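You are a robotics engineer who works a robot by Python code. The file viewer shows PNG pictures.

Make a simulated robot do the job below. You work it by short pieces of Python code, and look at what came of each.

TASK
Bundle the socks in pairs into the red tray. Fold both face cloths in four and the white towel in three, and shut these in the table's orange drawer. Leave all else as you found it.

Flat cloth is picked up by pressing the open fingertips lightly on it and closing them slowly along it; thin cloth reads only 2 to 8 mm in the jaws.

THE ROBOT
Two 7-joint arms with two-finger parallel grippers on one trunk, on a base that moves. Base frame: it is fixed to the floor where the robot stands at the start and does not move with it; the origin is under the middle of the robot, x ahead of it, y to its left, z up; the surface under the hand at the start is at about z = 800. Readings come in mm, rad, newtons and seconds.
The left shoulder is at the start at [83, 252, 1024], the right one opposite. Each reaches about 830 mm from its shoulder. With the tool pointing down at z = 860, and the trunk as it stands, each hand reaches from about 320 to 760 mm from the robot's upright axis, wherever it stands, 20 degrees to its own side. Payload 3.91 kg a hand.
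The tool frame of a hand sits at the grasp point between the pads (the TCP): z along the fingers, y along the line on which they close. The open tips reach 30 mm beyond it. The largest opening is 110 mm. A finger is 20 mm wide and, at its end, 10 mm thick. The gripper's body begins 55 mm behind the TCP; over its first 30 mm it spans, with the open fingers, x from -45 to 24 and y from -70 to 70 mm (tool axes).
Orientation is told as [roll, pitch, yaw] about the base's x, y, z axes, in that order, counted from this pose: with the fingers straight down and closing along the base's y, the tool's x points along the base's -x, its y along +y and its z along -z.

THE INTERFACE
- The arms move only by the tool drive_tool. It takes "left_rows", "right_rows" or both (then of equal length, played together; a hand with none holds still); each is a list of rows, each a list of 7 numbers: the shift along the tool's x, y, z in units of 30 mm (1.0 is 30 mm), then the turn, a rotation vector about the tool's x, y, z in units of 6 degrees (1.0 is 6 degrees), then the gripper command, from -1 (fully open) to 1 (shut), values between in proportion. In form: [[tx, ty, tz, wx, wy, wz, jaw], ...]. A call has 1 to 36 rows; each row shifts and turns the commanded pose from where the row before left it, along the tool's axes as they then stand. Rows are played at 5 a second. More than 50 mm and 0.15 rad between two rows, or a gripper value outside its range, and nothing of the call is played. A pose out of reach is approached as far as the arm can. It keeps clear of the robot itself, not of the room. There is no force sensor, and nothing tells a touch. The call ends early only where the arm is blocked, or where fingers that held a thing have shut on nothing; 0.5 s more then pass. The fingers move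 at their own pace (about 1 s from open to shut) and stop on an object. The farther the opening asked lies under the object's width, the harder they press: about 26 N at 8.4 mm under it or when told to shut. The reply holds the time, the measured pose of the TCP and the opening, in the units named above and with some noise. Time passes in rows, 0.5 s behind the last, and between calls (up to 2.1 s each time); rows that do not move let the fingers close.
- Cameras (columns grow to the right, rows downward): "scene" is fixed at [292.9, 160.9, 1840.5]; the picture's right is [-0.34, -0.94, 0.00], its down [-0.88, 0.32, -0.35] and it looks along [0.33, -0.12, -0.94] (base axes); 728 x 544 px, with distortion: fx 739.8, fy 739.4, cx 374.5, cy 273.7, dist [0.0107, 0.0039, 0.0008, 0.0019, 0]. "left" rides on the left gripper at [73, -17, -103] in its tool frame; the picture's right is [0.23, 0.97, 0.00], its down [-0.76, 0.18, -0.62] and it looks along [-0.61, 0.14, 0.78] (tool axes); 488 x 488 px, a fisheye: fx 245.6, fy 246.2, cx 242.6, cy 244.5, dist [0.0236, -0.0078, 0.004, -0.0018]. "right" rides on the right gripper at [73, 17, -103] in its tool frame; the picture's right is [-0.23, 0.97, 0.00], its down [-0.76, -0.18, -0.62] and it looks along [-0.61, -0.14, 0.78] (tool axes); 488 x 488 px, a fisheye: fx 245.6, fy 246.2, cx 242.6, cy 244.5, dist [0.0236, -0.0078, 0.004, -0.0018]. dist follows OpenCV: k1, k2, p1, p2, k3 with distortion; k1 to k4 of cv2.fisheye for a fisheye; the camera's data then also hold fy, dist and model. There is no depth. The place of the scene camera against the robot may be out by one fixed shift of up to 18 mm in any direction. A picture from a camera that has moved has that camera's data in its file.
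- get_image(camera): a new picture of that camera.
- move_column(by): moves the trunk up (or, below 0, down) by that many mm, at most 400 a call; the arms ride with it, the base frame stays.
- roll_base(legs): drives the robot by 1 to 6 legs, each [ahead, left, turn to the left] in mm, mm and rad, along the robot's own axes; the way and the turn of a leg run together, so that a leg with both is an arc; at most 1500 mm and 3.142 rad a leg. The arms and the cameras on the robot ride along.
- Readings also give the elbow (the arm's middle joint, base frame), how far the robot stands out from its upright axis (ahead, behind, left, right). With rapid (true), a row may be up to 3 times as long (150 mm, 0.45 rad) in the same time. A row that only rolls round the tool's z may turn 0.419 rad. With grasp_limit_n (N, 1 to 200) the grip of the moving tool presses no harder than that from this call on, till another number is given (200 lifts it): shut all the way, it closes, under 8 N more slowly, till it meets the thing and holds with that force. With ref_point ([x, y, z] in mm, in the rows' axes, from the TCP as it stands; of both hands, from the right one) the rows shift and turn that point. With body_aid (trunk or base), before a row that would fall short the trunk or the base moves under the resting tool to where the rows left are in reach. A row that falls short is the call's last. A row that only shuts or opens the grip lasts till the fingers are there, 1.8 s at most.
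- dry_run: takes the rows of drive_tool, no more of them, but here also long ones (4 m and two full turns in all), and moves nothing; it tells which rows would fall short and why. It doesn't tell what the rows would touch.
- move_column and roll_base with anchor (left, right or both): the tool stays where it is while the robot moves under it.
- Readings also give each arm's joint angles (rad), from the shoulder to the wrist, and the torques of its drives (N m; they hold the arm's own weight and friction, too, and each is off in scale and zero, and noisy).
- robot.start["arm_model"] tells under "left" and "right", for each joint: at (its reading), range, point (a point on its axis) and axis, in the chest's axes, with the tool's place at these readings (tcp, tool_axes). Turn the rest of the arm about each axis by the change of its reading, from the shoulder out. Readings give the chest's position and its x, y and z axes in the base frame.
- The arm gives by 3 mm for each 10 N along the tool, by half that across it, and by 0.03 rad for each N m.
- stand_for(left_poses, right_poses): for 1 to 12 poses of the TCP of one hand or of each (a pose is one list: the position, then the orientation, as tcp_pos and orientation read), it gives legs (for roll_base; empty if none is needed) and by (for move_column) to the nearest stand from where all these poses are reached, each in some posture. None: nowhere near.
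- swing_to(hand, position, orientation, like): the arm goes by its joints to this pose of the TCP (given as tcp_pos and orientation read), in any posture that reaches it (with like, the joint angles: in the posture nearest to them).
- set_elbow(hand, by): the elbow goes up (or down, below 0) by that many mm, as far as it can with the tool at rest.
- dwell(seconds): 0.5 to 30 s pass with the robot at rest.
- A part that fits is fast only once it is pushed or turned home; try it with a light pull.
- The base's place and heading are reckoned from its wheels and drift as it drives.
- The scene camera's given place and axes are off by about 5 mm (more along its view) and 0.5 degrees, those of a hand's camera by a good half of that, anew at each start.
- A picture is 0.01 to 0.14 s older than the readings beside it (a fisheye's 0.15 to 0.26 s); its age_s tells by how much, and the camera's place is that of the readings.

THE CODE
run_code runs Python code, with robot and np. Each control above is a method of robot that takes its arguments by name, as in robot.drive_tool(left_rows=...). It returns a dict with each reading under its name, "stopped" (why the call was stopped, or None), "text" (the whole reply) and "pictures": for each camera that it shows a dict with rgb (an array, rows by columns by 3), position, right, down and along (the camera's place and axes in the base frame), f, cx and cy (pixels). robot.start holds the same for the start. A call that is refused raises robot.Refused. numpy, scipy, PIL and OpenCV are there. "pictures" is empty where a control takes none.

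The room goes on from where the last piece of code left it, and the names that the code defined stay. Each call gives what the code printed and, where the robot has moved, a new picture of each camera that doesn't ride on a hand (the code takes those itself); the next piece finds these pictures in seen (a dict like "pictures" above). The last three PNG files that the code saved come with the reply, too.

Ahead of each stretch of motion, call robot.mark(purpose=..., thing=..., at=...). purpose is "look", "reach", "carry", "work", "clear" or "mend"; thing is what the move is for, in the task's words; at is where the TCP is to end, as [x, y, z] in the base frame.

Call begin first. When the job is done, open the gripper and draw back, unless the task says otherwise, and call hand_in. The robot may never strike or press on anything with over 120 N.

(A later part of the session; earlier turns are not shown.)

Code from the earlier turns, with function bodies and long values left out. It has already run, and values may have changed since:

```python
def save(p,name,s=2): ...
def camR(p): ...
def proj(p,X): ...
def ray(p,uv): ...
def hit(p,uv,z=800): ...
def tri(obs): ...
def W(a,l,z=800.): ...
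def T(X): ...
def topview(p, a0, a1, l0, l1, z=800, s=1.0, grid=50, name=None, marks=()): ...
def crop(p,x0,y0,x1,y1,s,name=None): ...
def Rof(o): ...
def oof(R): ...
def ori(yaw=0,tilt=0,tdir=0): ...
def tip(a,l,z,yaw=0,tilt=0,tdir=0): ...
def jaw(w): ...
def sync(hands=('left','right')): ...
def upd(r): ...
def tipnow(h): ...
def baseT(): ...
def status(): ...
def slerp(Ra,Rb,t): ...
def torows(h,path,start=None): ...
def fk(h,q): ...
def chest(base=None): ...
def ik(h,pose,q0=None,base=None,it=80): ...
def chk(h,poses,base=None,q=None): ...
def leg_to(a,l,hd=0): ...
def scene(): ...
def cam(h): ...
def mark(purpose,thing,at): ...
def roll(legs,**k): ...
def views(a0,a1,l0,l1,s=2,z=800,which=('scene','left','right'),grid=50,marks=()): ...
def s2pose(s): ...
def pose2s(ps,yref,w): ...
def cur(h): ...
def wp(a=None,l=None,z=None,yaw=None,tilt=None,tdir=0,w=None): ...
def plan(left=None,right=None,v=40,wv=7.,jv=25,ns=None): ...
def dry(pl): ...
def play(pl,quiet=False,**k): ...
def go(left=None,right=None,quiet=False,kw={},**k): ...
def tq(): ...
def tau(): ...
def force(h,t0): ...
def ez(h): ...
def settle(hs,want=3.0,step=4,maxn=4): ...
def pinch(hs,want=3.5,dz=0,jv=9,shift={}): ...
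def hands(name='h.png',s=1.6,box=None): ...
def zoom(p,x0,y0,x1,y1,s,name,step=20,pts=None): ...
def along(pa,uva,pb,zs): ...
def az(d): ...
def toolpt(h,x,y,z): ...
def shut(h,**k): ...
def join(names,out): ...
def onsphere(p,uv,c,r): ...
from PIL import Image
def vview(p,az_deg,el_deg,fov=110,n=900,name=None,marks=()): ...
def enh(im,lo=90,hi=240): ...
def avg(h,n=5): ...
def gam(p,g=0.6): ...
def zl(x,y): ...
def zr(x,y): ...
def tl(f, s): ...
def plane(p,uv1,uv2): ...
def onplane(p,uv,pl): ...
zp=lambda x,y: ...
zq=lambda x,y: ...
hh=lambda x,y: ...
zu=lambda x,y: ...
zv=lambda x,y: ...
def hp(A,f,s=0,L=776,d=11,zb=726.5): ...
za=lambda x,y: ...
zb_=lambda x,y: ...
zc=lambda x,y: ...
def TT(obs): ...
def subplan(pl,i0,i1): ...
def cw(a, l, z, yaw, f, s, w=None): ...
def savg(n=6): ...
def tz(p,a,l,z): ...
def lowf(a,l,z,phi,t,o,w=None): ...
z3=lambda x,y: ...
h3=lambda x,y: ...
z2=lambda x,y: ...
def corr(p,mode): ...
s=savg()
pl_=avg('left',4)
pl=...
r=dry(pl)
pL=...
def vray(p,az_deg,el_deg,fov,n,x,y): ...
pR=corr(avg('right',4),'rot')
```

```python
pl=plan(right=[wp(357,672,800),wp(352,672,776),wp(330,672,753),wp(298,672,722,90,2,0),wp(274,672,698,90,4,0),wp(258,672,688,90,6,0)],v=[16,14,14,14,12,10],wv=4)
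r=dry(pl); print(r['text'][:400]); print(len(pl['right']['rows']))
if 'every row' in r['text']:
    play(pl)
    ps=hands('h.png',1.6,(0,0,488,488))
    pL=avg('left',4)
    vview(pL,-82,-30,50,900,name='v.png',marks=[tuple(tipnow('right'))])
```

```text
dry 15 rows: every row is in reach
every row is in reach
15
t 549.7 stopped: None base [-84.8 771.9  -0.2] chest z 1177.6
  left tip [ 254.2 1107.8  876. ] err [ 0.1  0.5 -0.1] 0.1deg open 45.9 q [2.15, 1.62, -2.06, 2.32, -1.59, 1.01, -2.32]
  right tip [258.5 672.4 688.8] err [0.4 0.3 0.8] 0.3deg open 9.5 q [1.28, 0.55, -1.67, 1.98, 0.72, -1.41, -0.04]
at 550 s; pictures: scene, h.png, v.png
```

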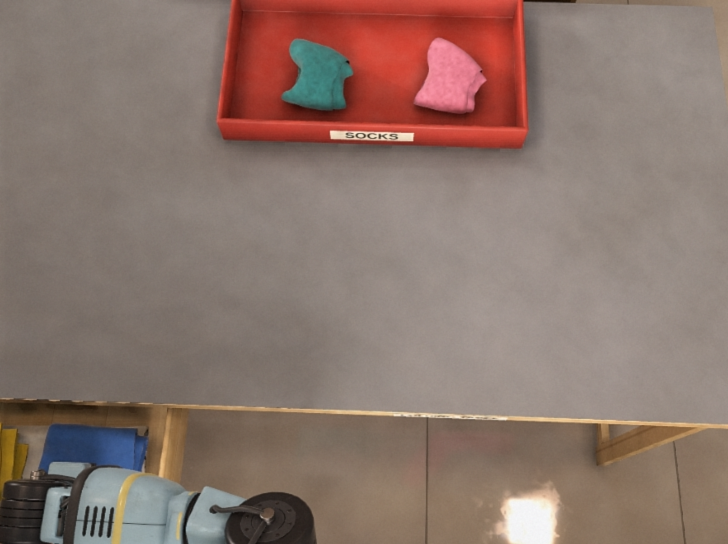

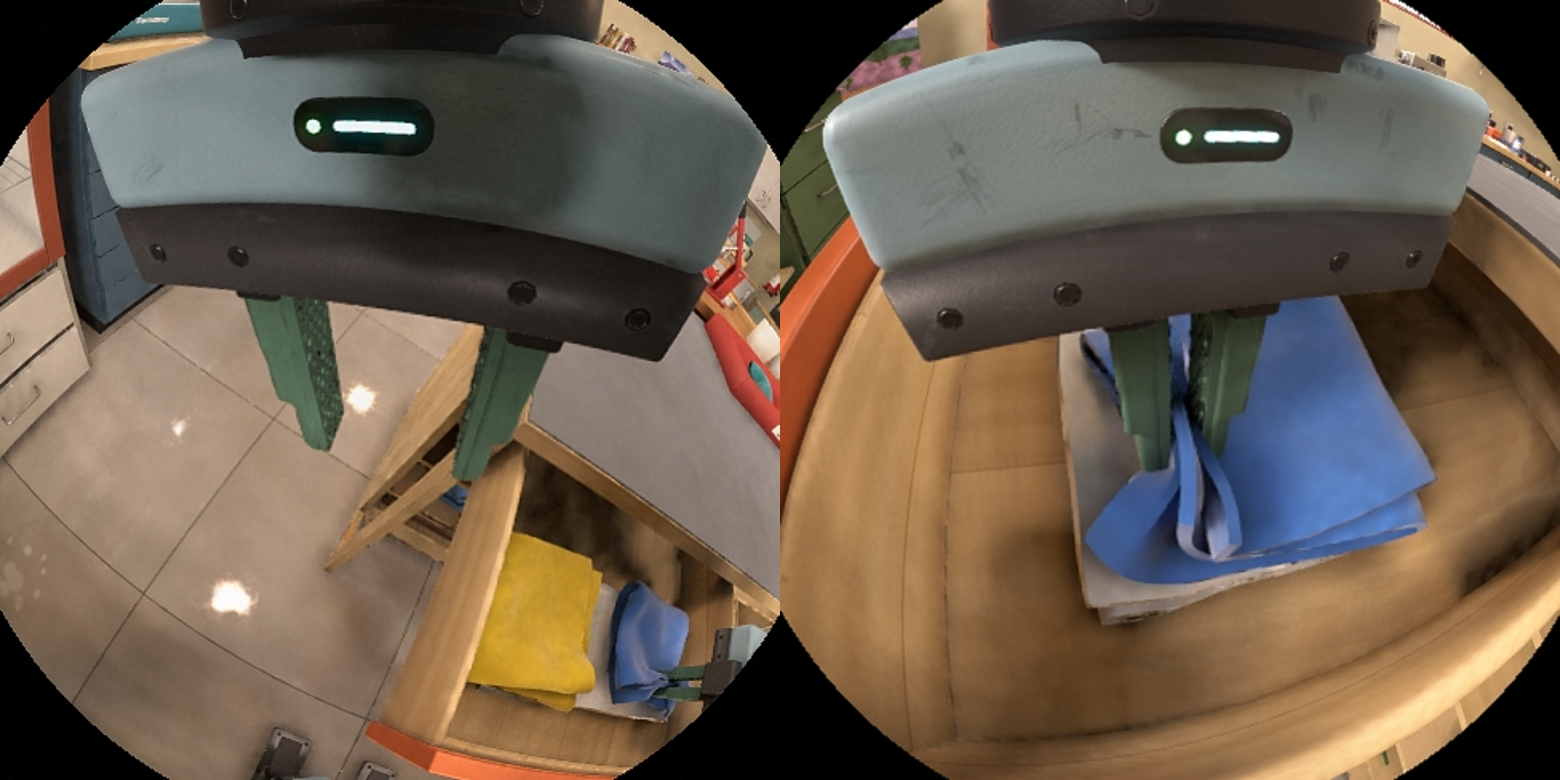

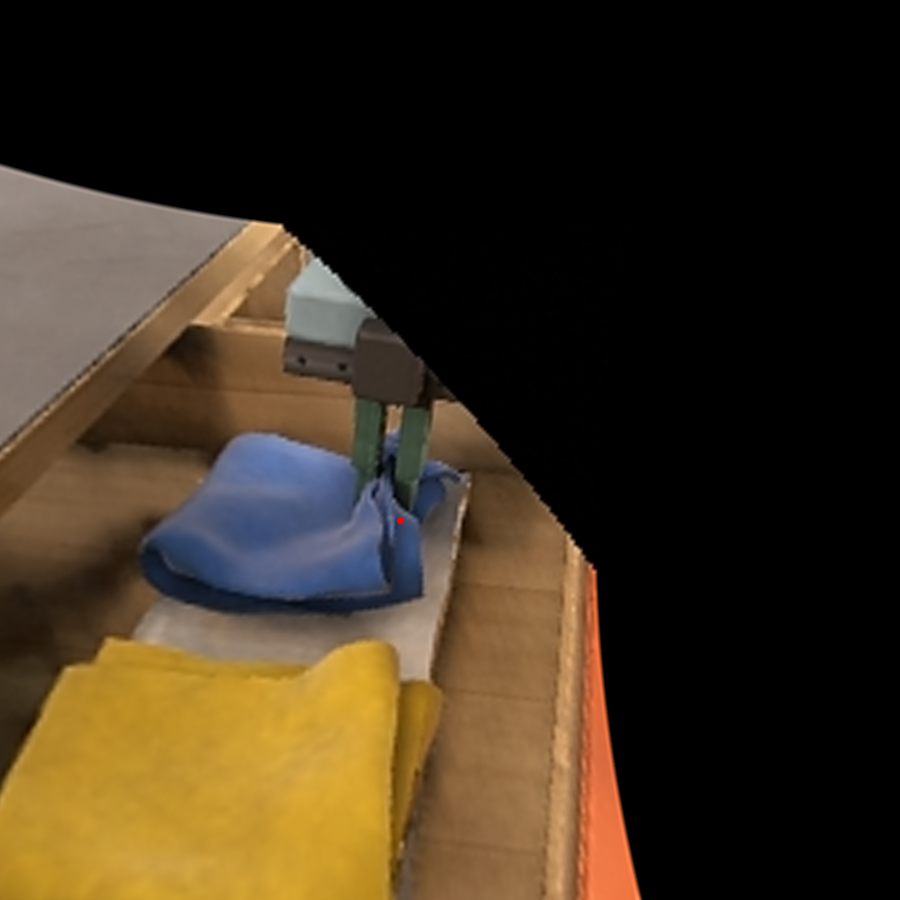

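```python
mark('clear','blue face cloth',W(255,690,830))
pl=plan(right=[wp(252,672,688,90,6,0),wp(249,672,694,90,6,0,32),wp(240,672,730,90,4,0,36),wp(255,690,800,90,0,0,36)],v=[8,8,12,22],wv=4,jv=10)
r=dry(pl); print(r['text'][:400]); print(len(pl['right']['rows']))
if 'every row' in r['text']:
    play(pl)
    ps=hands('h.png',1.6,(0,0,488,488))
    pL=avg('left',4)
    vview(pL,-82,-30,50,900,name='v.png',marks=[tuple(tipnow('right'))])
    pR=corr(avg('right',4),'rot')
    topview(pR,140,460,540,1000,z=680,s=2.4,name='tv.png');
```

```text
dry 11 rows: every row is in reach
every row is in reach
11
t 552.7 stopped: None base [-84.8 771.9  -0.2] chest z 1178.1
  left tip [ 254.2 1107.7  876. ] err [ 0.1  0.4 -0.1] 0.1deg open 45.9 q [2.15, 1.62, -2.06, 2.31, -1.59, 1.0, -2.32]
  right tip [255.3 690.4 800.4] err [0.3 0.4 0.4] 0.2deg open 36.7 q [1.44, 0.52, -1.51, 2.13, 1.06, -1.64, 0.01]
at 553 s; pictures: scene, h.png, v.png, tv.png
```

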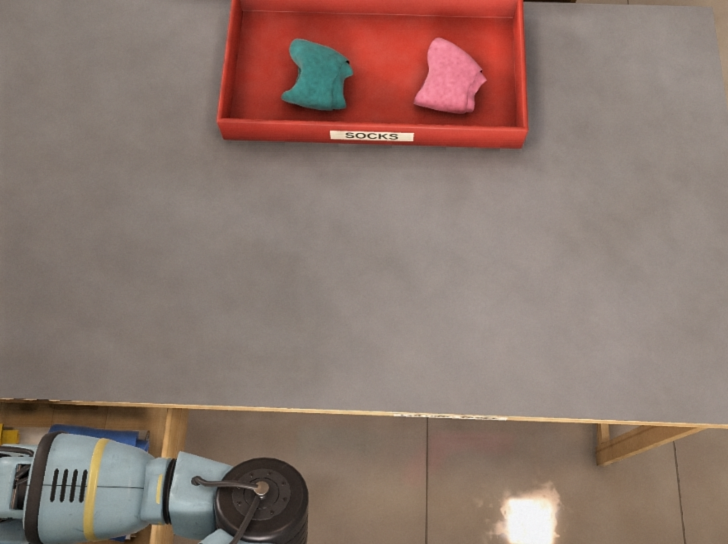

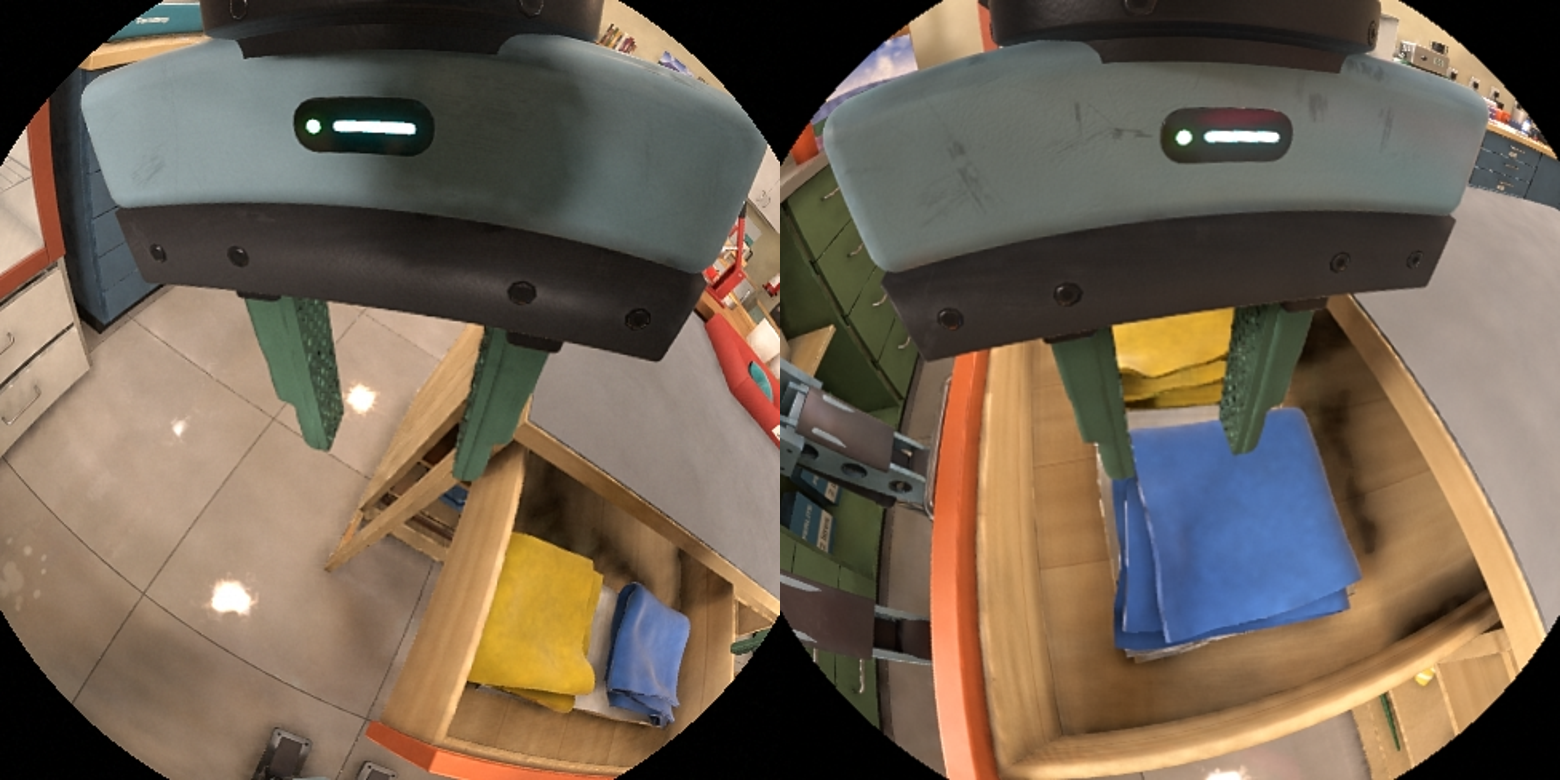

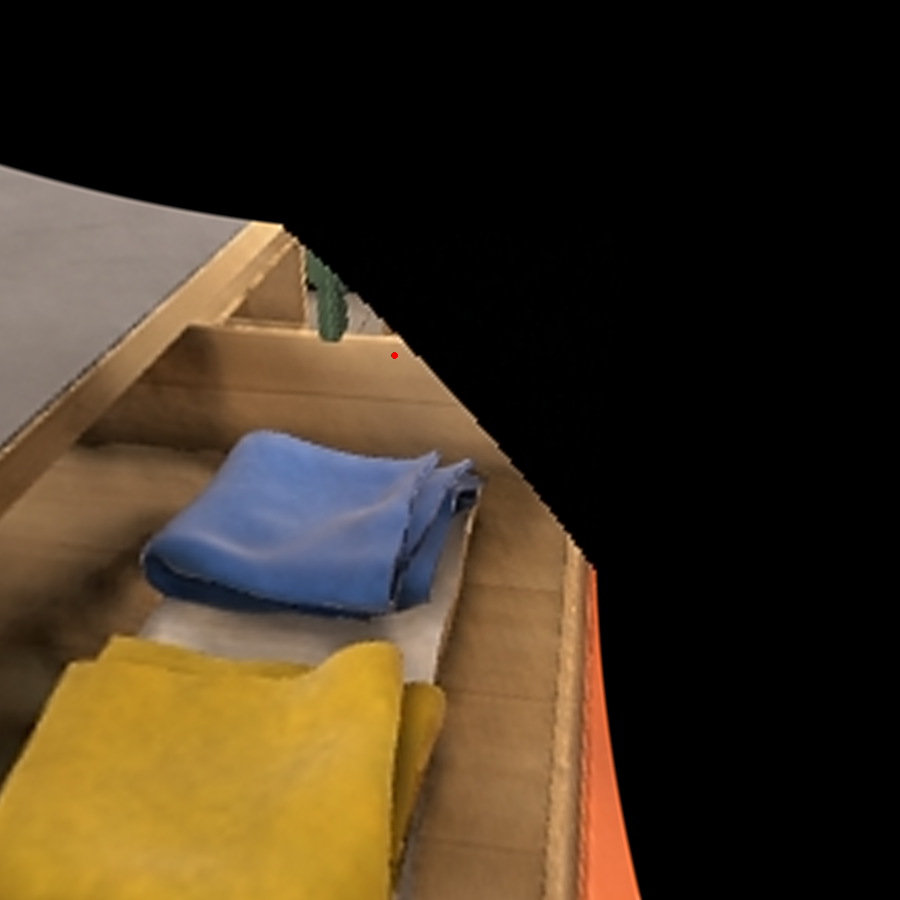

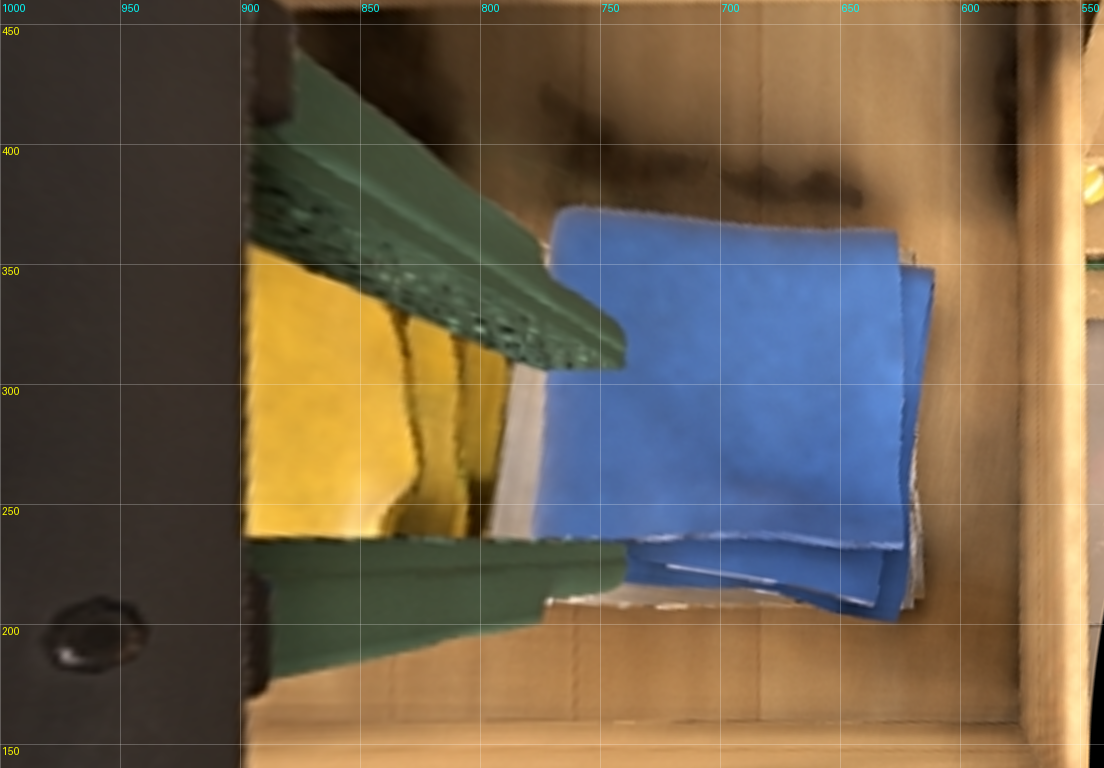

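```python
pR0=corr(avg('right',6),'rot'); pL0=avg('left',8)
print(tz(pL0,370,830,690), tz(pL0,220,630,680), tz(pR0,215,630,680), tz(pR0,300,810,680), tz(s,360,810,680))
```

```text
[124.5 131. ] [77.6 33.7] [264.   87.9] [224.6 247.3] [ 17.9 432.1]
at 553 s; pictures: none, as the robot has not moved
```

```python
zoom(gam(pL0,0.8),50,10,170,170,6,'a.png',10); zoom(gam(pR0,0.8),190,70,300,300,4.2,'b.png',10); join(['a.png','b.png'],'z.png')
zoom(gam(s,0.8),0,410,60,544,7,'c.png',10); zoom(gam(pR0,0.8),225,70,295,140,12,'d.png',10); join(['c.png','d.png'],'z2.png')
```

```text
at 553 s; pictures: z.png, z2.png
```

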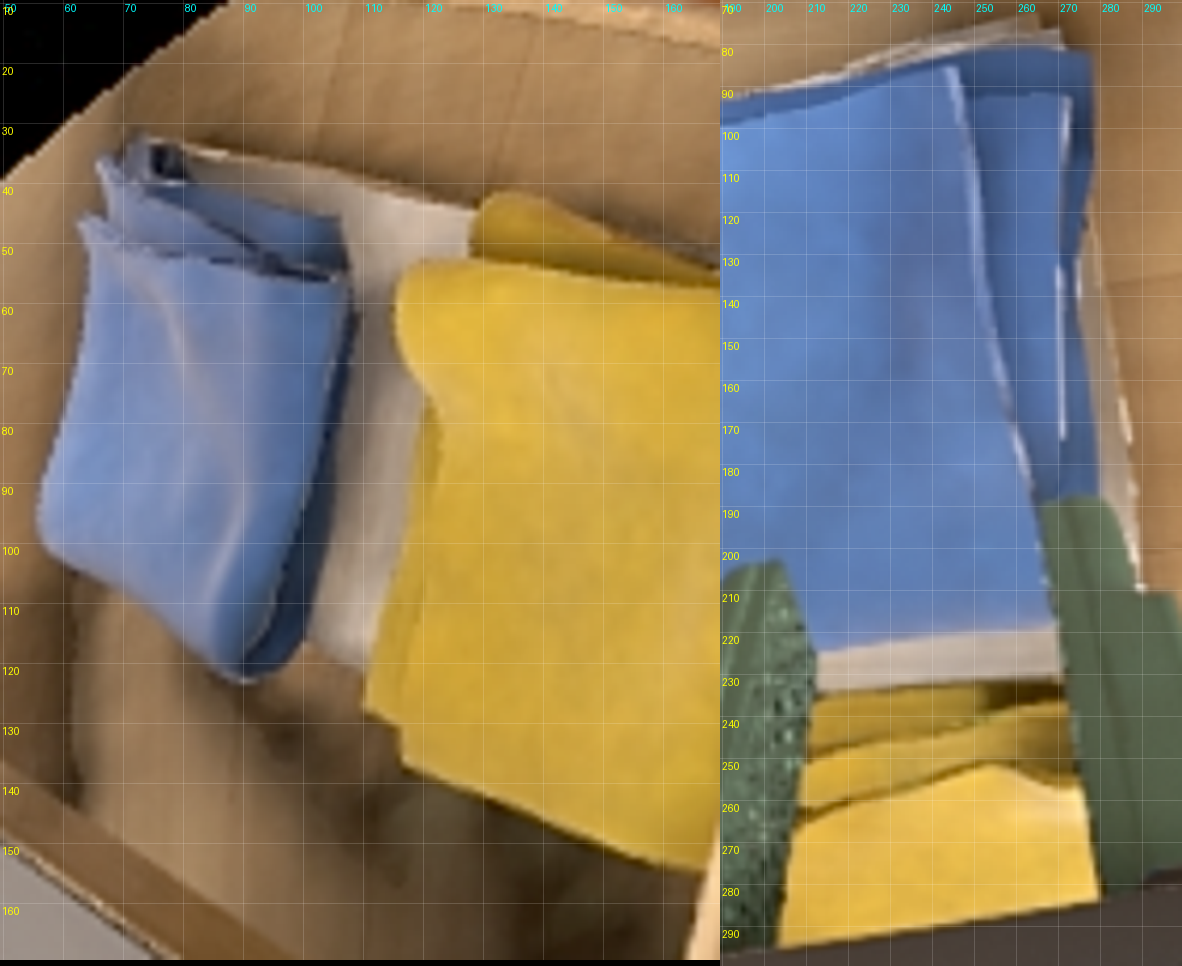

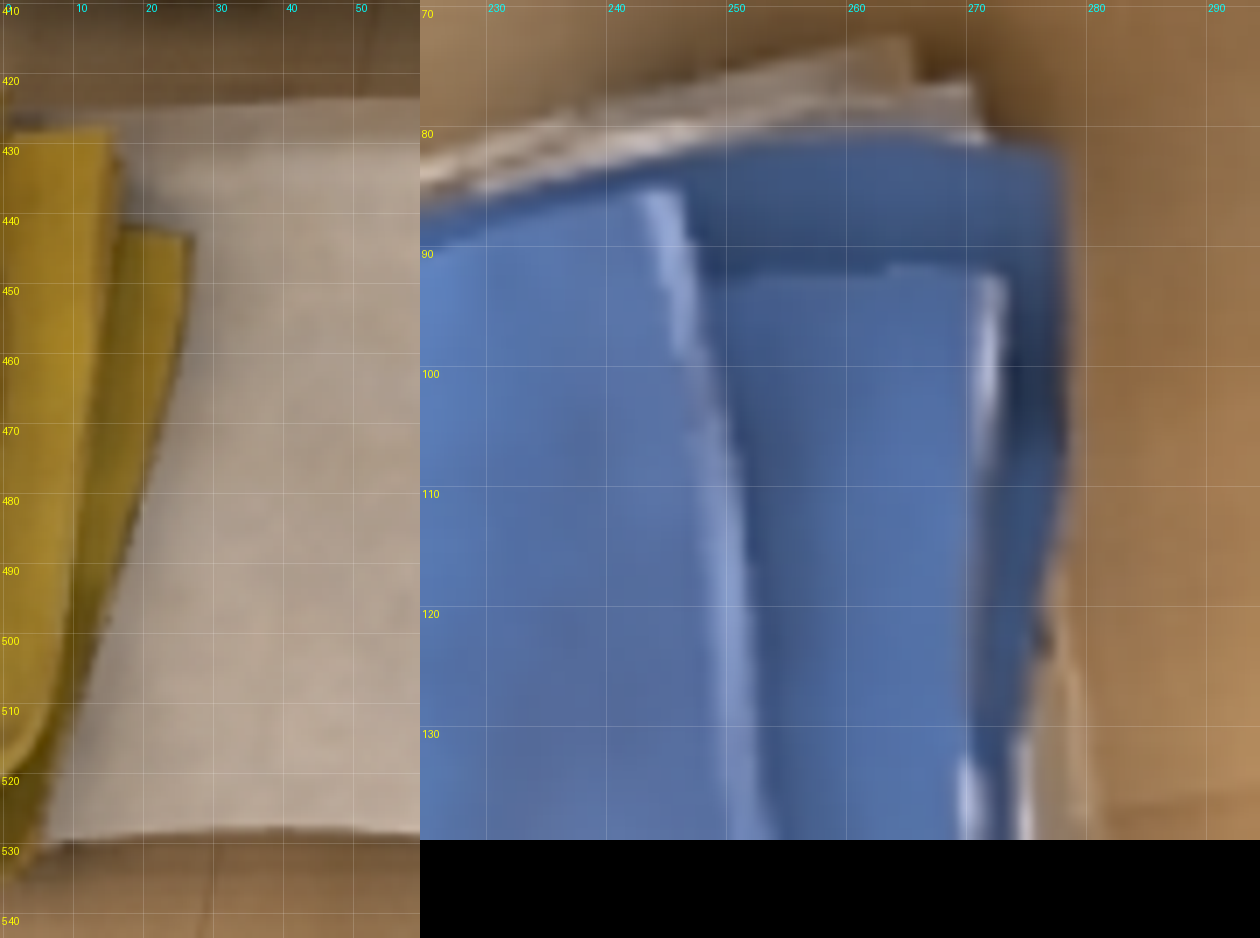

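```python
print('blue top',TT([(pL0,(63,46)),(pR0,(245,86))]))
print('blue mid',TT([(pL0,(66,36)),(pR0,(272,92.5))]))
print('blue bot',TT([(pL0,(73,32.5)),(pR0,(277.5,82))]))
print('yellow mid',TT([(pL0,(110,127)),(s,(15.5,428.3))]))
for z in (665,675,685,695,705):
    print(z,'top(L)',T(hit(pL0,(116.3,136.5),z)).round(),'mid(L)',T(hit(pL0,(110,127),z)).round(),'mid(s)',T(hit(s,(15.5,428.3),z)).round(),'bot(s)',T(hit(s,(27,443),z)).round(),
          'top edge(R)',T(hit(pR0,(210,264),z)).round(),'mid edge',T(hit(pR0,(210,249),z)).round(),'bot edge',T(hit(pR0,(212,236),z)).round())
```

```text
blue top (array([238.8, 624.6, 708.1]), [5.9, 5.9])
blue mid (array([217.4, 634.4, 710.8]), [5.5, 5.5])
blue bot (array([210. , 627.3, 691.8]), [7.3, 7.3])
yellow mid (array([364.9, 804.6, 703.6]), [2.7, 2.7])
665 top(L) [[407. 785. 665.]] mid(L) [[394. 763. 665.]] mid(s) [[368. 822. 665.]] bot(s) [[346. 799. 665.]] top edge(R) [[333. 847. 665.]] mid edge [[325. 820. 665.]] bot edge [[315. 799. 665.]]
675 top(L) [[400. 795. 675.]] mid(L) [[387. 774. 675.]] mid(s) [[366. 817. 675.]] bot(s) [[345. 795. 675.]] top edge(R) [[330. 839. 675.]] mid edge [[321. 812. 675.]] bot edge [[312. 792. 675.]]
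685 top(L) [[393. 805. 685.]] mid(L) [[380. 785. 685.]] mid(s) [[365. 812. 685.]] bot(s) [[343. 790. 685.]] top edge(R) [[326. 830. 685.]] mid edge [[318. 805. 685.]] bot edge [[309. 785. 685.]]
695 top(L) [[386. 815. 695.]] mid(L) [[374. 795. 695.]] mid(s) [[364. 808. 695.]] bot(s) [[342. 785. 695.]] top edge(R) [[322. 821. 695.]] mid edge [[315. 797. 695.]] bot edge [[307. 778. 695.]]
705 top(L) [[379. 826. 705.]] mid(L) [[367. 806. 705.]] mid(s) [[362. 803. 705.]] bot(s) [[341. 781. 705.]] top edge(R) [[319. 813. 705.]] mid edge [[312. 789. 705.]] bot edge [[304. 771. 705.]]
at 553 s; pictures: none, as the robot has not moved
```

```python
pl=plan(right=[wp(290,730,790,30,14,55,30),wp(325,772,742,-35,35,55,26)],v=25,wv=8)
r=dry(pl); print(r['text'][:600]); print(len(pl['right']['rows']))
if 'every row' in r['text']:
    mark('mend','yellow face cloth',W(355,815,730))
    play(pl)
    ps=hands('h.png',1.6,(0,0,488,488))
    pR1=corr(avg('right',6),'rot')
    print(T(np.array(pR1['position'])))
    topview(pR1,180,440,700,960,z=700,s=3.6,name='tv.png',grid=20);
    vview(gam(pR1,.8),35,-48,75,1000,name='v.png')
```

```text
dry 18 rows: every row is in reach
every row is in reach
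18
t 556.8 stopped: None base [-84.8 771.9  -0.2] chest z 1178.0
  left tip [ 254.3 1107.8  876.1] err [0.2 0.4 0. ] 0.1deg open 45.9 q [2.15, 1.62, -2.06, 2.31, -1.59, 1.0, -2.32]
  right tip [325.1 772.7 741.8] err [ 0.1  0.7 -0.2] 0.4deg open 27.8 q [0.79, 0.45, -1.03, 1.97, 0.47, -1.16, 1.73]
[228.5 763.1 859.2]
at 557 s; pictures: scene, h.png, tv.png, v.png
```

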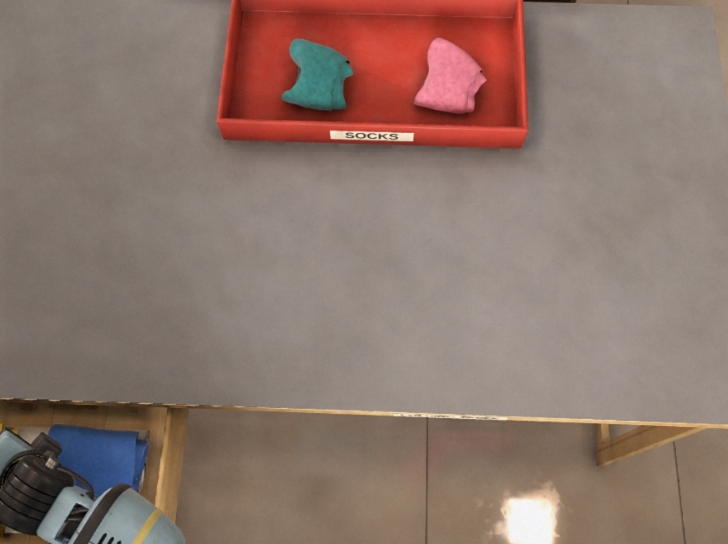

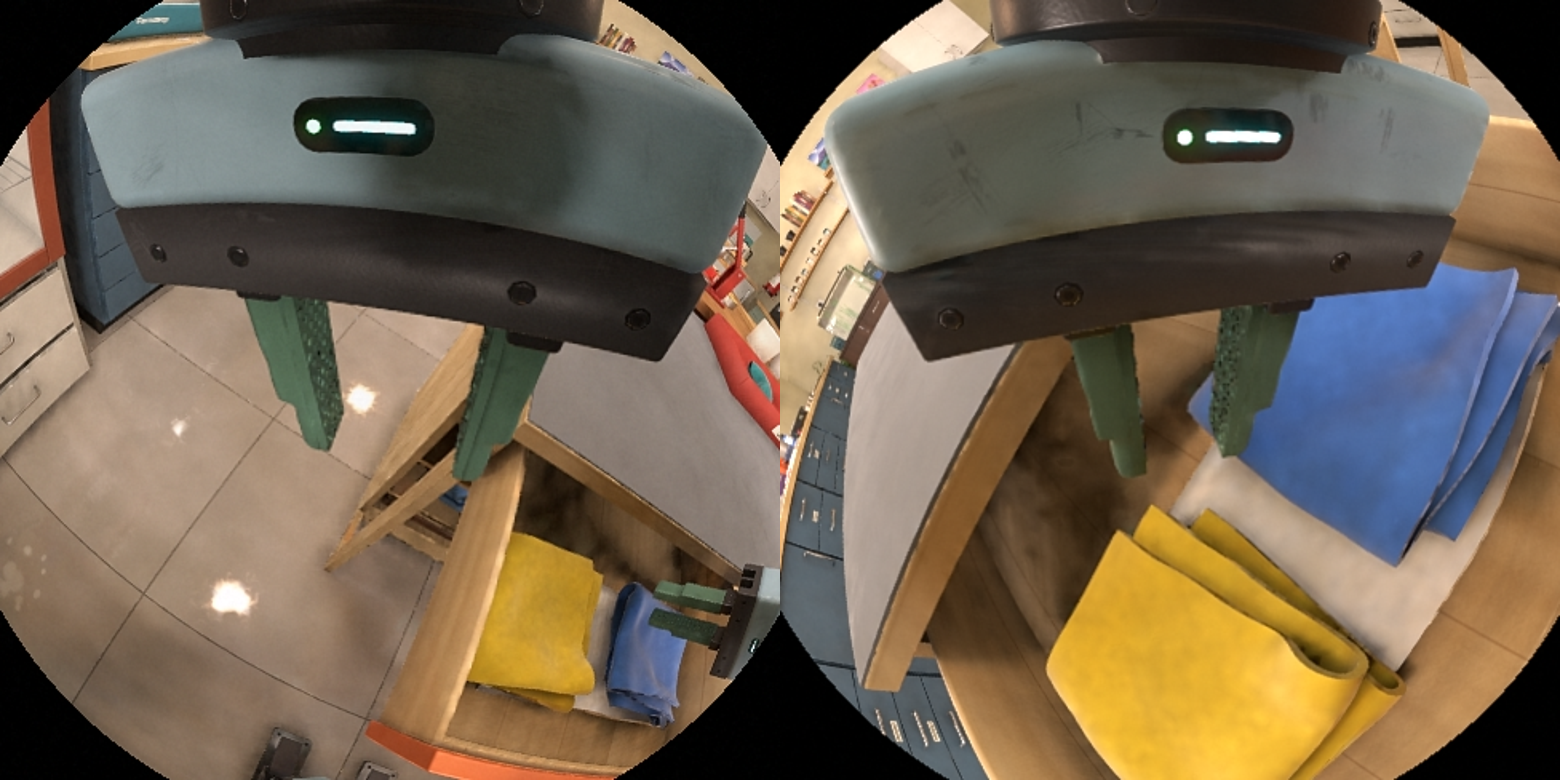

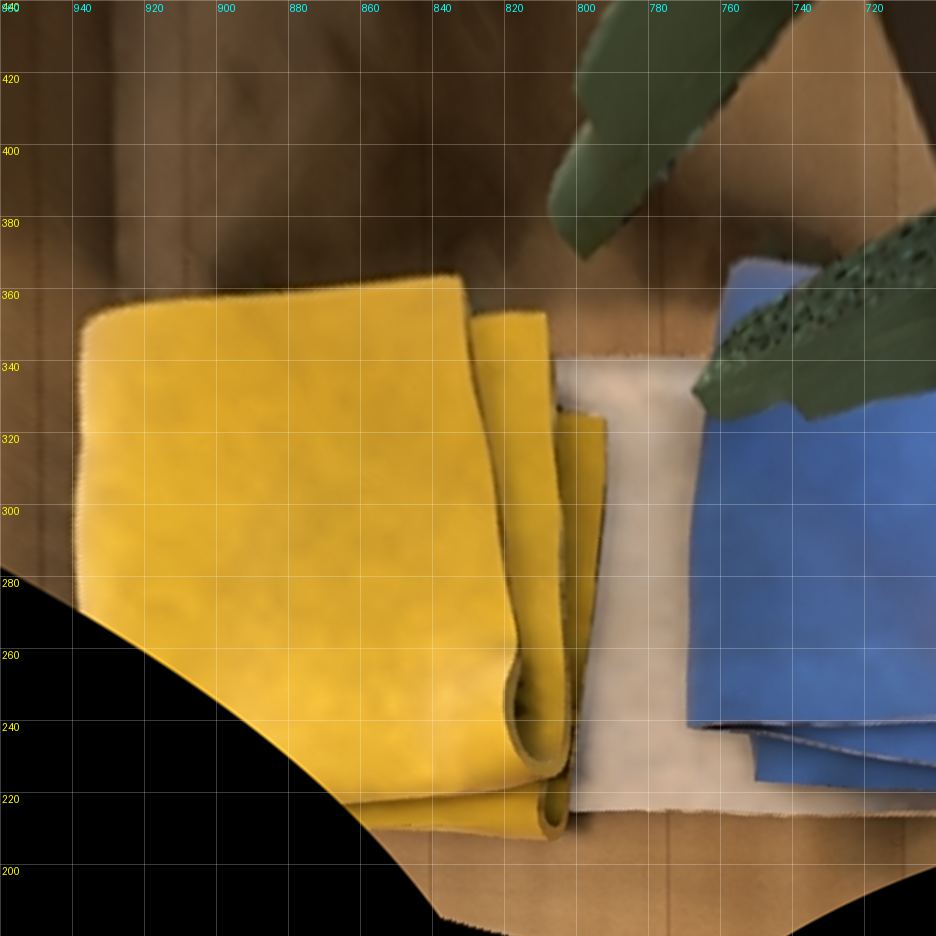

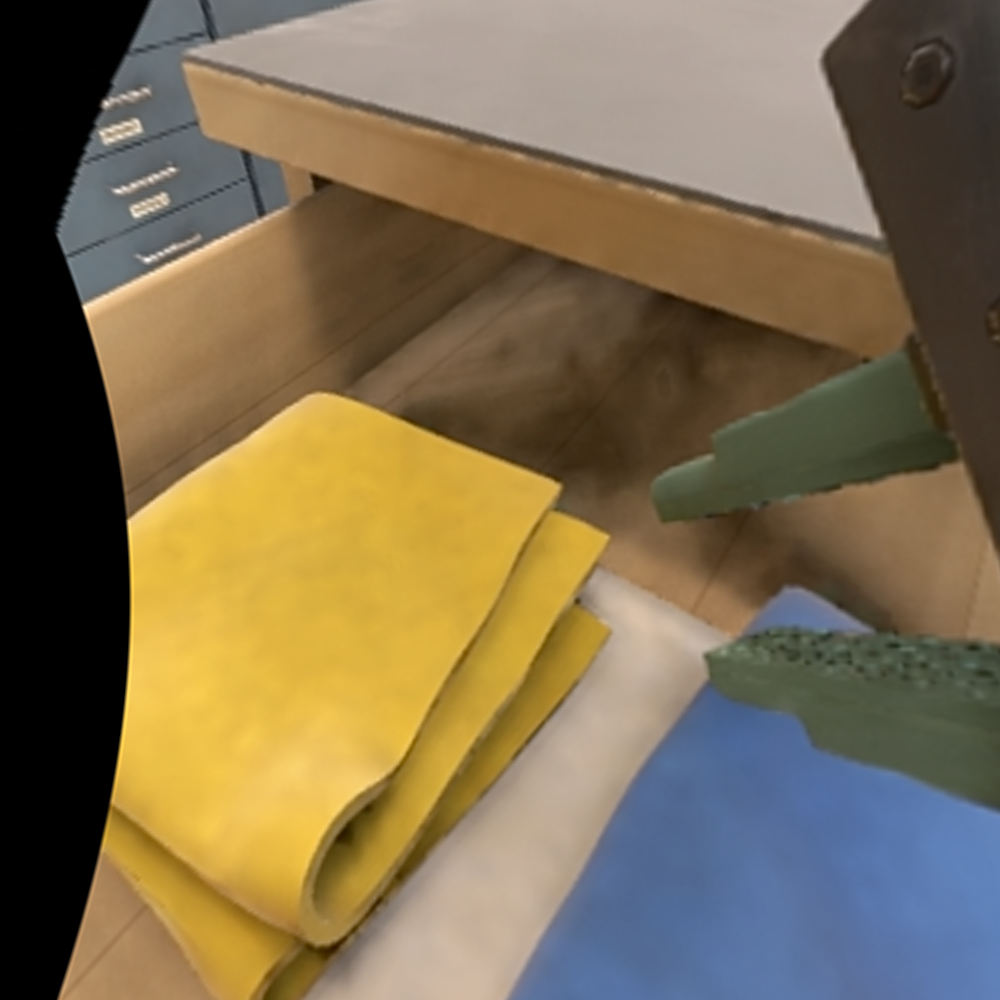

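```python
print(tz(pR1,363,833,700),tz(pR1,353,808,700),tz(pR1,324,792,700),tz(pR1,240,820,700))
zoom(gam(pR1,0.8),110,50,300,190,6,'z.png',10)
```

```text
[276.2 155.2] [254.5 172.4] [220.3 169.7] [152.6  66.9]
at 557 s; pictures: z.png
```

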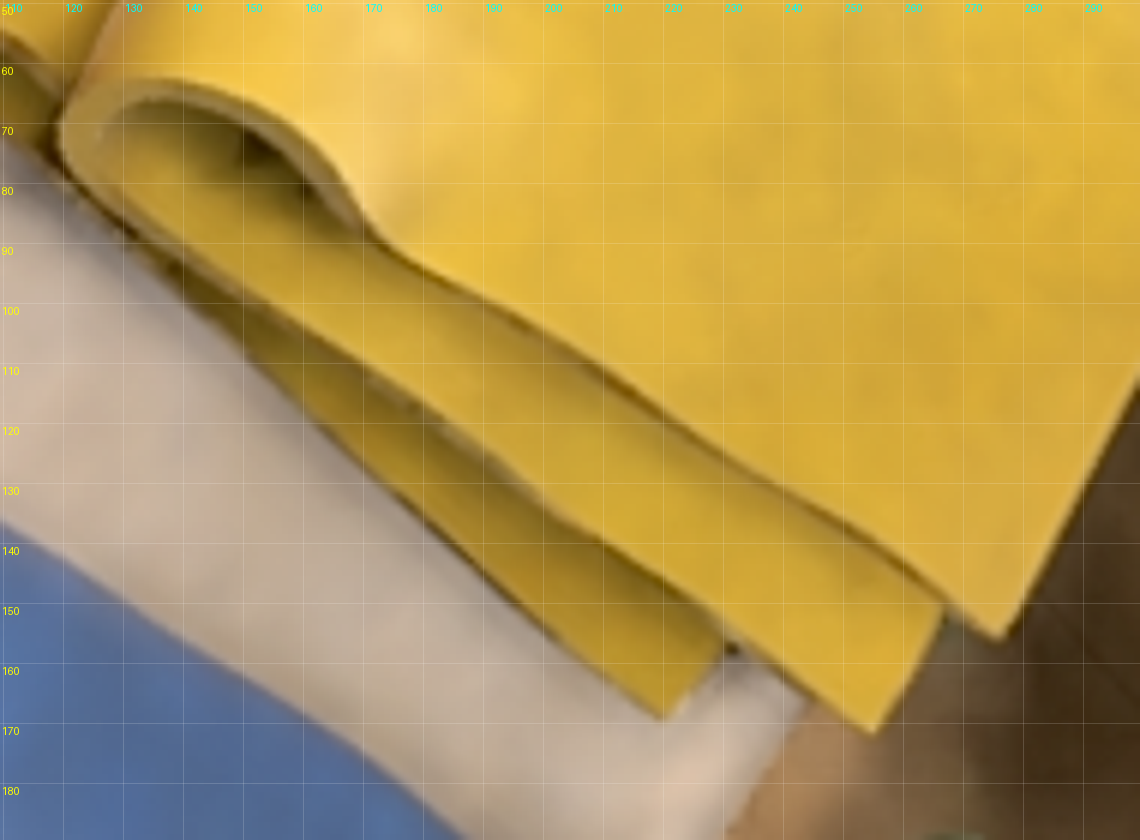

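```python
print('top',TT([(pL0,(116.3,136.5)),(pR1,(276,156))]))
print('mid',TT([(pL0,(110,127)),(pR1,(255,171.5))]), TT([(s,(15.5,428.3)),(pR1,(255,171.5))]))
print('bot',TT([(s,(27,443)),(pR1,(220,169.5))]))
# edges from the two right-camera views
def edge3d(pa,pts_a,pb,uv_b):
    best=[]
    for z in np.arange(660,730,.5):
        X=hit(pb,uv_b,z)[0]; uv=proj(pa,X[None])[0]
        P=np.array(pts_a,float); d=[]
        for i in range(len(P)-1):
            e=P[i+1]-P[i]; t=np.clip((uv-P[i])@e/(e@e),-0.5 if i==0 else 0,1.5 if i==len(P)-2 else 1); d.append(np.linalg.norm(P[i]+t*e-uv))
        best.append((min(d),z))
    d,z=min(best); return T(hit(pb,uv_b,z)[0]).round(1),round(d,2)
top_a=[(208,265),(220,261),(235,256),(252,252)]; mid_a=[(210,249.5),(225,245.5),(245,242),(262,238.5)]; bot_a=[(212,236),(235,233),(262,231.5)]
for uv in [(230,126),(210,113),(190,101)]: print('top edge',edge3d(pR0,top_a,pR1,uv))
for uv in [(215,143),(190,125),(165,108)]: print('mid edge',edge3d(pR0,mid_a,pR1,uv))
for uv in [(200,156),(175,133),(155,114)]: print('bot edge',edge3d(pR0,bot_a,pR1,uv))
```

```text
top (array([368.6, 831.5, 705.5]), [7.7, 7.7])
mid (array([359.8, 808.8, 702.8]), [7.1, 7.1]) (array([365.1, 813.1, 684.2]), [0.3, 0.3])
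bot (array([345.4, 799.1, 664.4]), [0.7, 0.7])
top edge (array([317.4, 828.1, 686. ]), np.float64(0.0))
top edge (array([297.5, 825.8, 684. ]), np.float64(0.06))
top edge (array([278.4, 822.4, 685.5]), np.float64(0.03))
mid edge (array([319.6, 811.6, 676.5]), np.float64(0.06))
mid edge (array([292.8, 810.6, 675.5]), np.float64(0.0))
mid edge (array([267.9, 808.8, 678. ]), np.float64(0.01))
bot edge (array([319.2, 796.9, 667. ]), np.float64(0.07))
bot edge (array([289.6, 800.5, 665. ]), np.float64(0.05))
bot edge (array([266.8, 803.4, 665.5]), np.float64(0.05))
at 557 s; pictures: none, as the robot has not moved
```

```python
def outf(a,l,z,phi=55,t=35,o=26):
    c,s_=np.cos(np.radians(t)),np.sin(np.radians(t))
    return lowf(a+10*c*np.cos(np.radians(phi)),l+10*c*np.sin(np.radians(phi)),z+10*s_,phi,t,o)
pl=plan(right=[outf(325,835,715),outf(332,860,696),outf(332,860,677)],v=[22,14,6])
r=dry(pl); print(r['text'][:600]); print(len(pl['right']['rows']))
if 'every row' in r['text']:
    mark('mend','yellow face cloth',W(330,840,712))
    play(pl)
    ps=hands('h.png',1.6,(0,0,488,488))
    pR2=corr(avg('right',6),'rot')
    topview(pR2,180,440,700,960,z=678,s=3.6,name='tv.png',grid=20);
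```

```text
dry 10 rows: every row is in reach
every row is in reach
10
t 559.1 stopped: None base [-84.8 771.9  -0.2] chest z 1177.8
  left tip [ 254.2 1107.7  876.1] err [0.1 0.4 0. ] 0.1deg open 45.9 q [2.15, 1.62, -2.06, 2.31, -1.59, 1.0, -2.32]
  right tip [343.6 876.  692.1] err [0.7 0.5 1.8] 0.5deg open 27.3 q [0.83, 0.14, -1.11, 1.59, 0.34, -1.05, 1.73]
at 559 s; pictures: scene, h.png, tv.png
```

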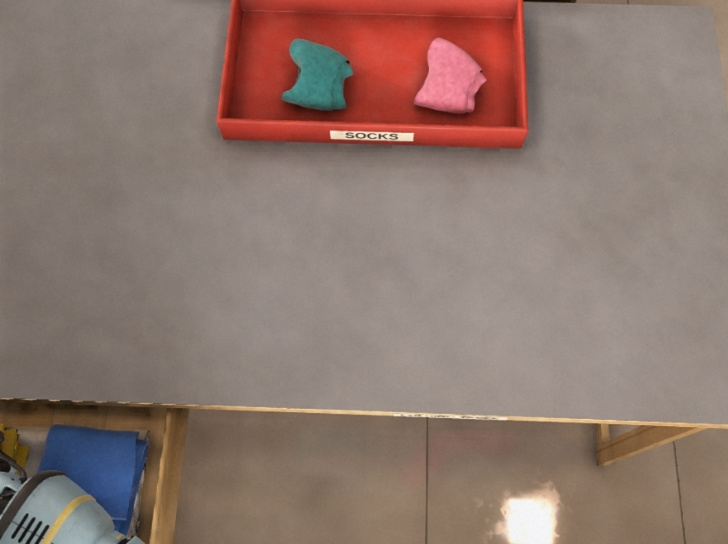

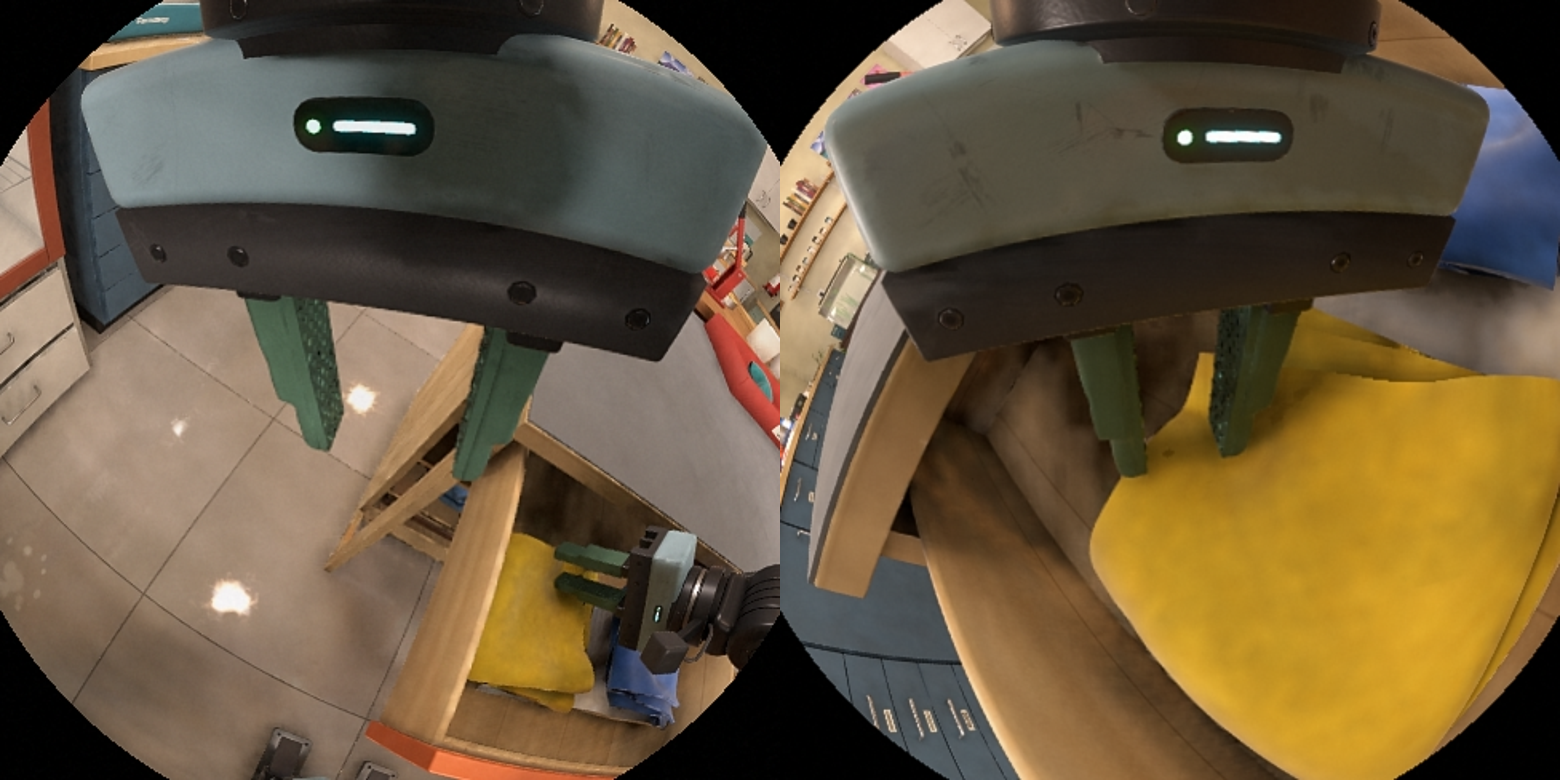

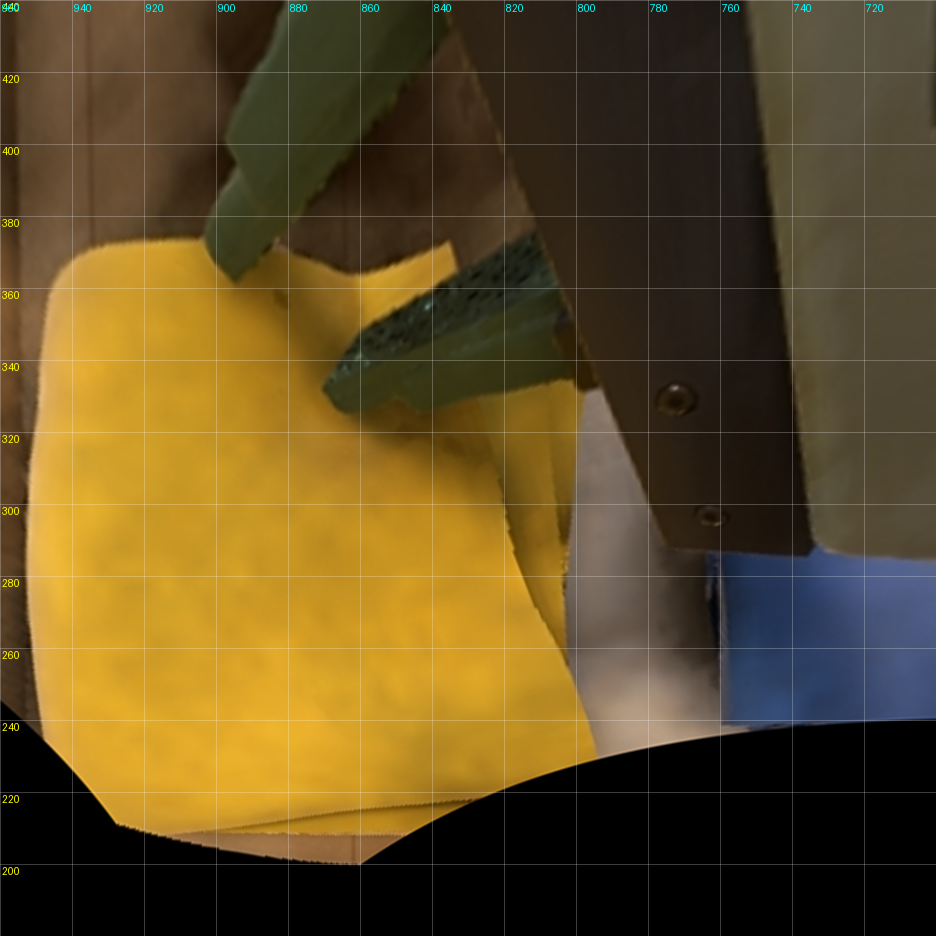

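```python
pl=plan(right=[outf(325,845,678),outf(317,828,677.5)],v=5)
play(pl)
ps=hands('h.png',1.6,(0,0,488,488))
pR3=corr(avg('right',6),'rot')
topview(pR3,180,440,700,960,z=678,s=3.6,name='tv.png',grid=20);
s3=savg(); zoom(gam(s3,0.8),0,400,160,544,6,'c.png',10)
```

```text
t 561.2 stopped: None base [-84.8 771.9  -0.2] chest z 1177.9
  left tip [ 254.2 1107.9  876. ] err [ 0.1  0.6 -0.1] 0.1deg open 45.9 q [2.15, 1.62, -2.06, 2.31, -1.59, 1.0, -2.32]
  right tip [328.2 845.5 692.9] err [0.3 2.1 2.1] 0.3deg open 25.9 q [0.79, 0.23, -1.11, 1.71, 0.34, -1.06, 1.75]
at 561 s; pictures: scene, h.png, tv.png, c.png
```

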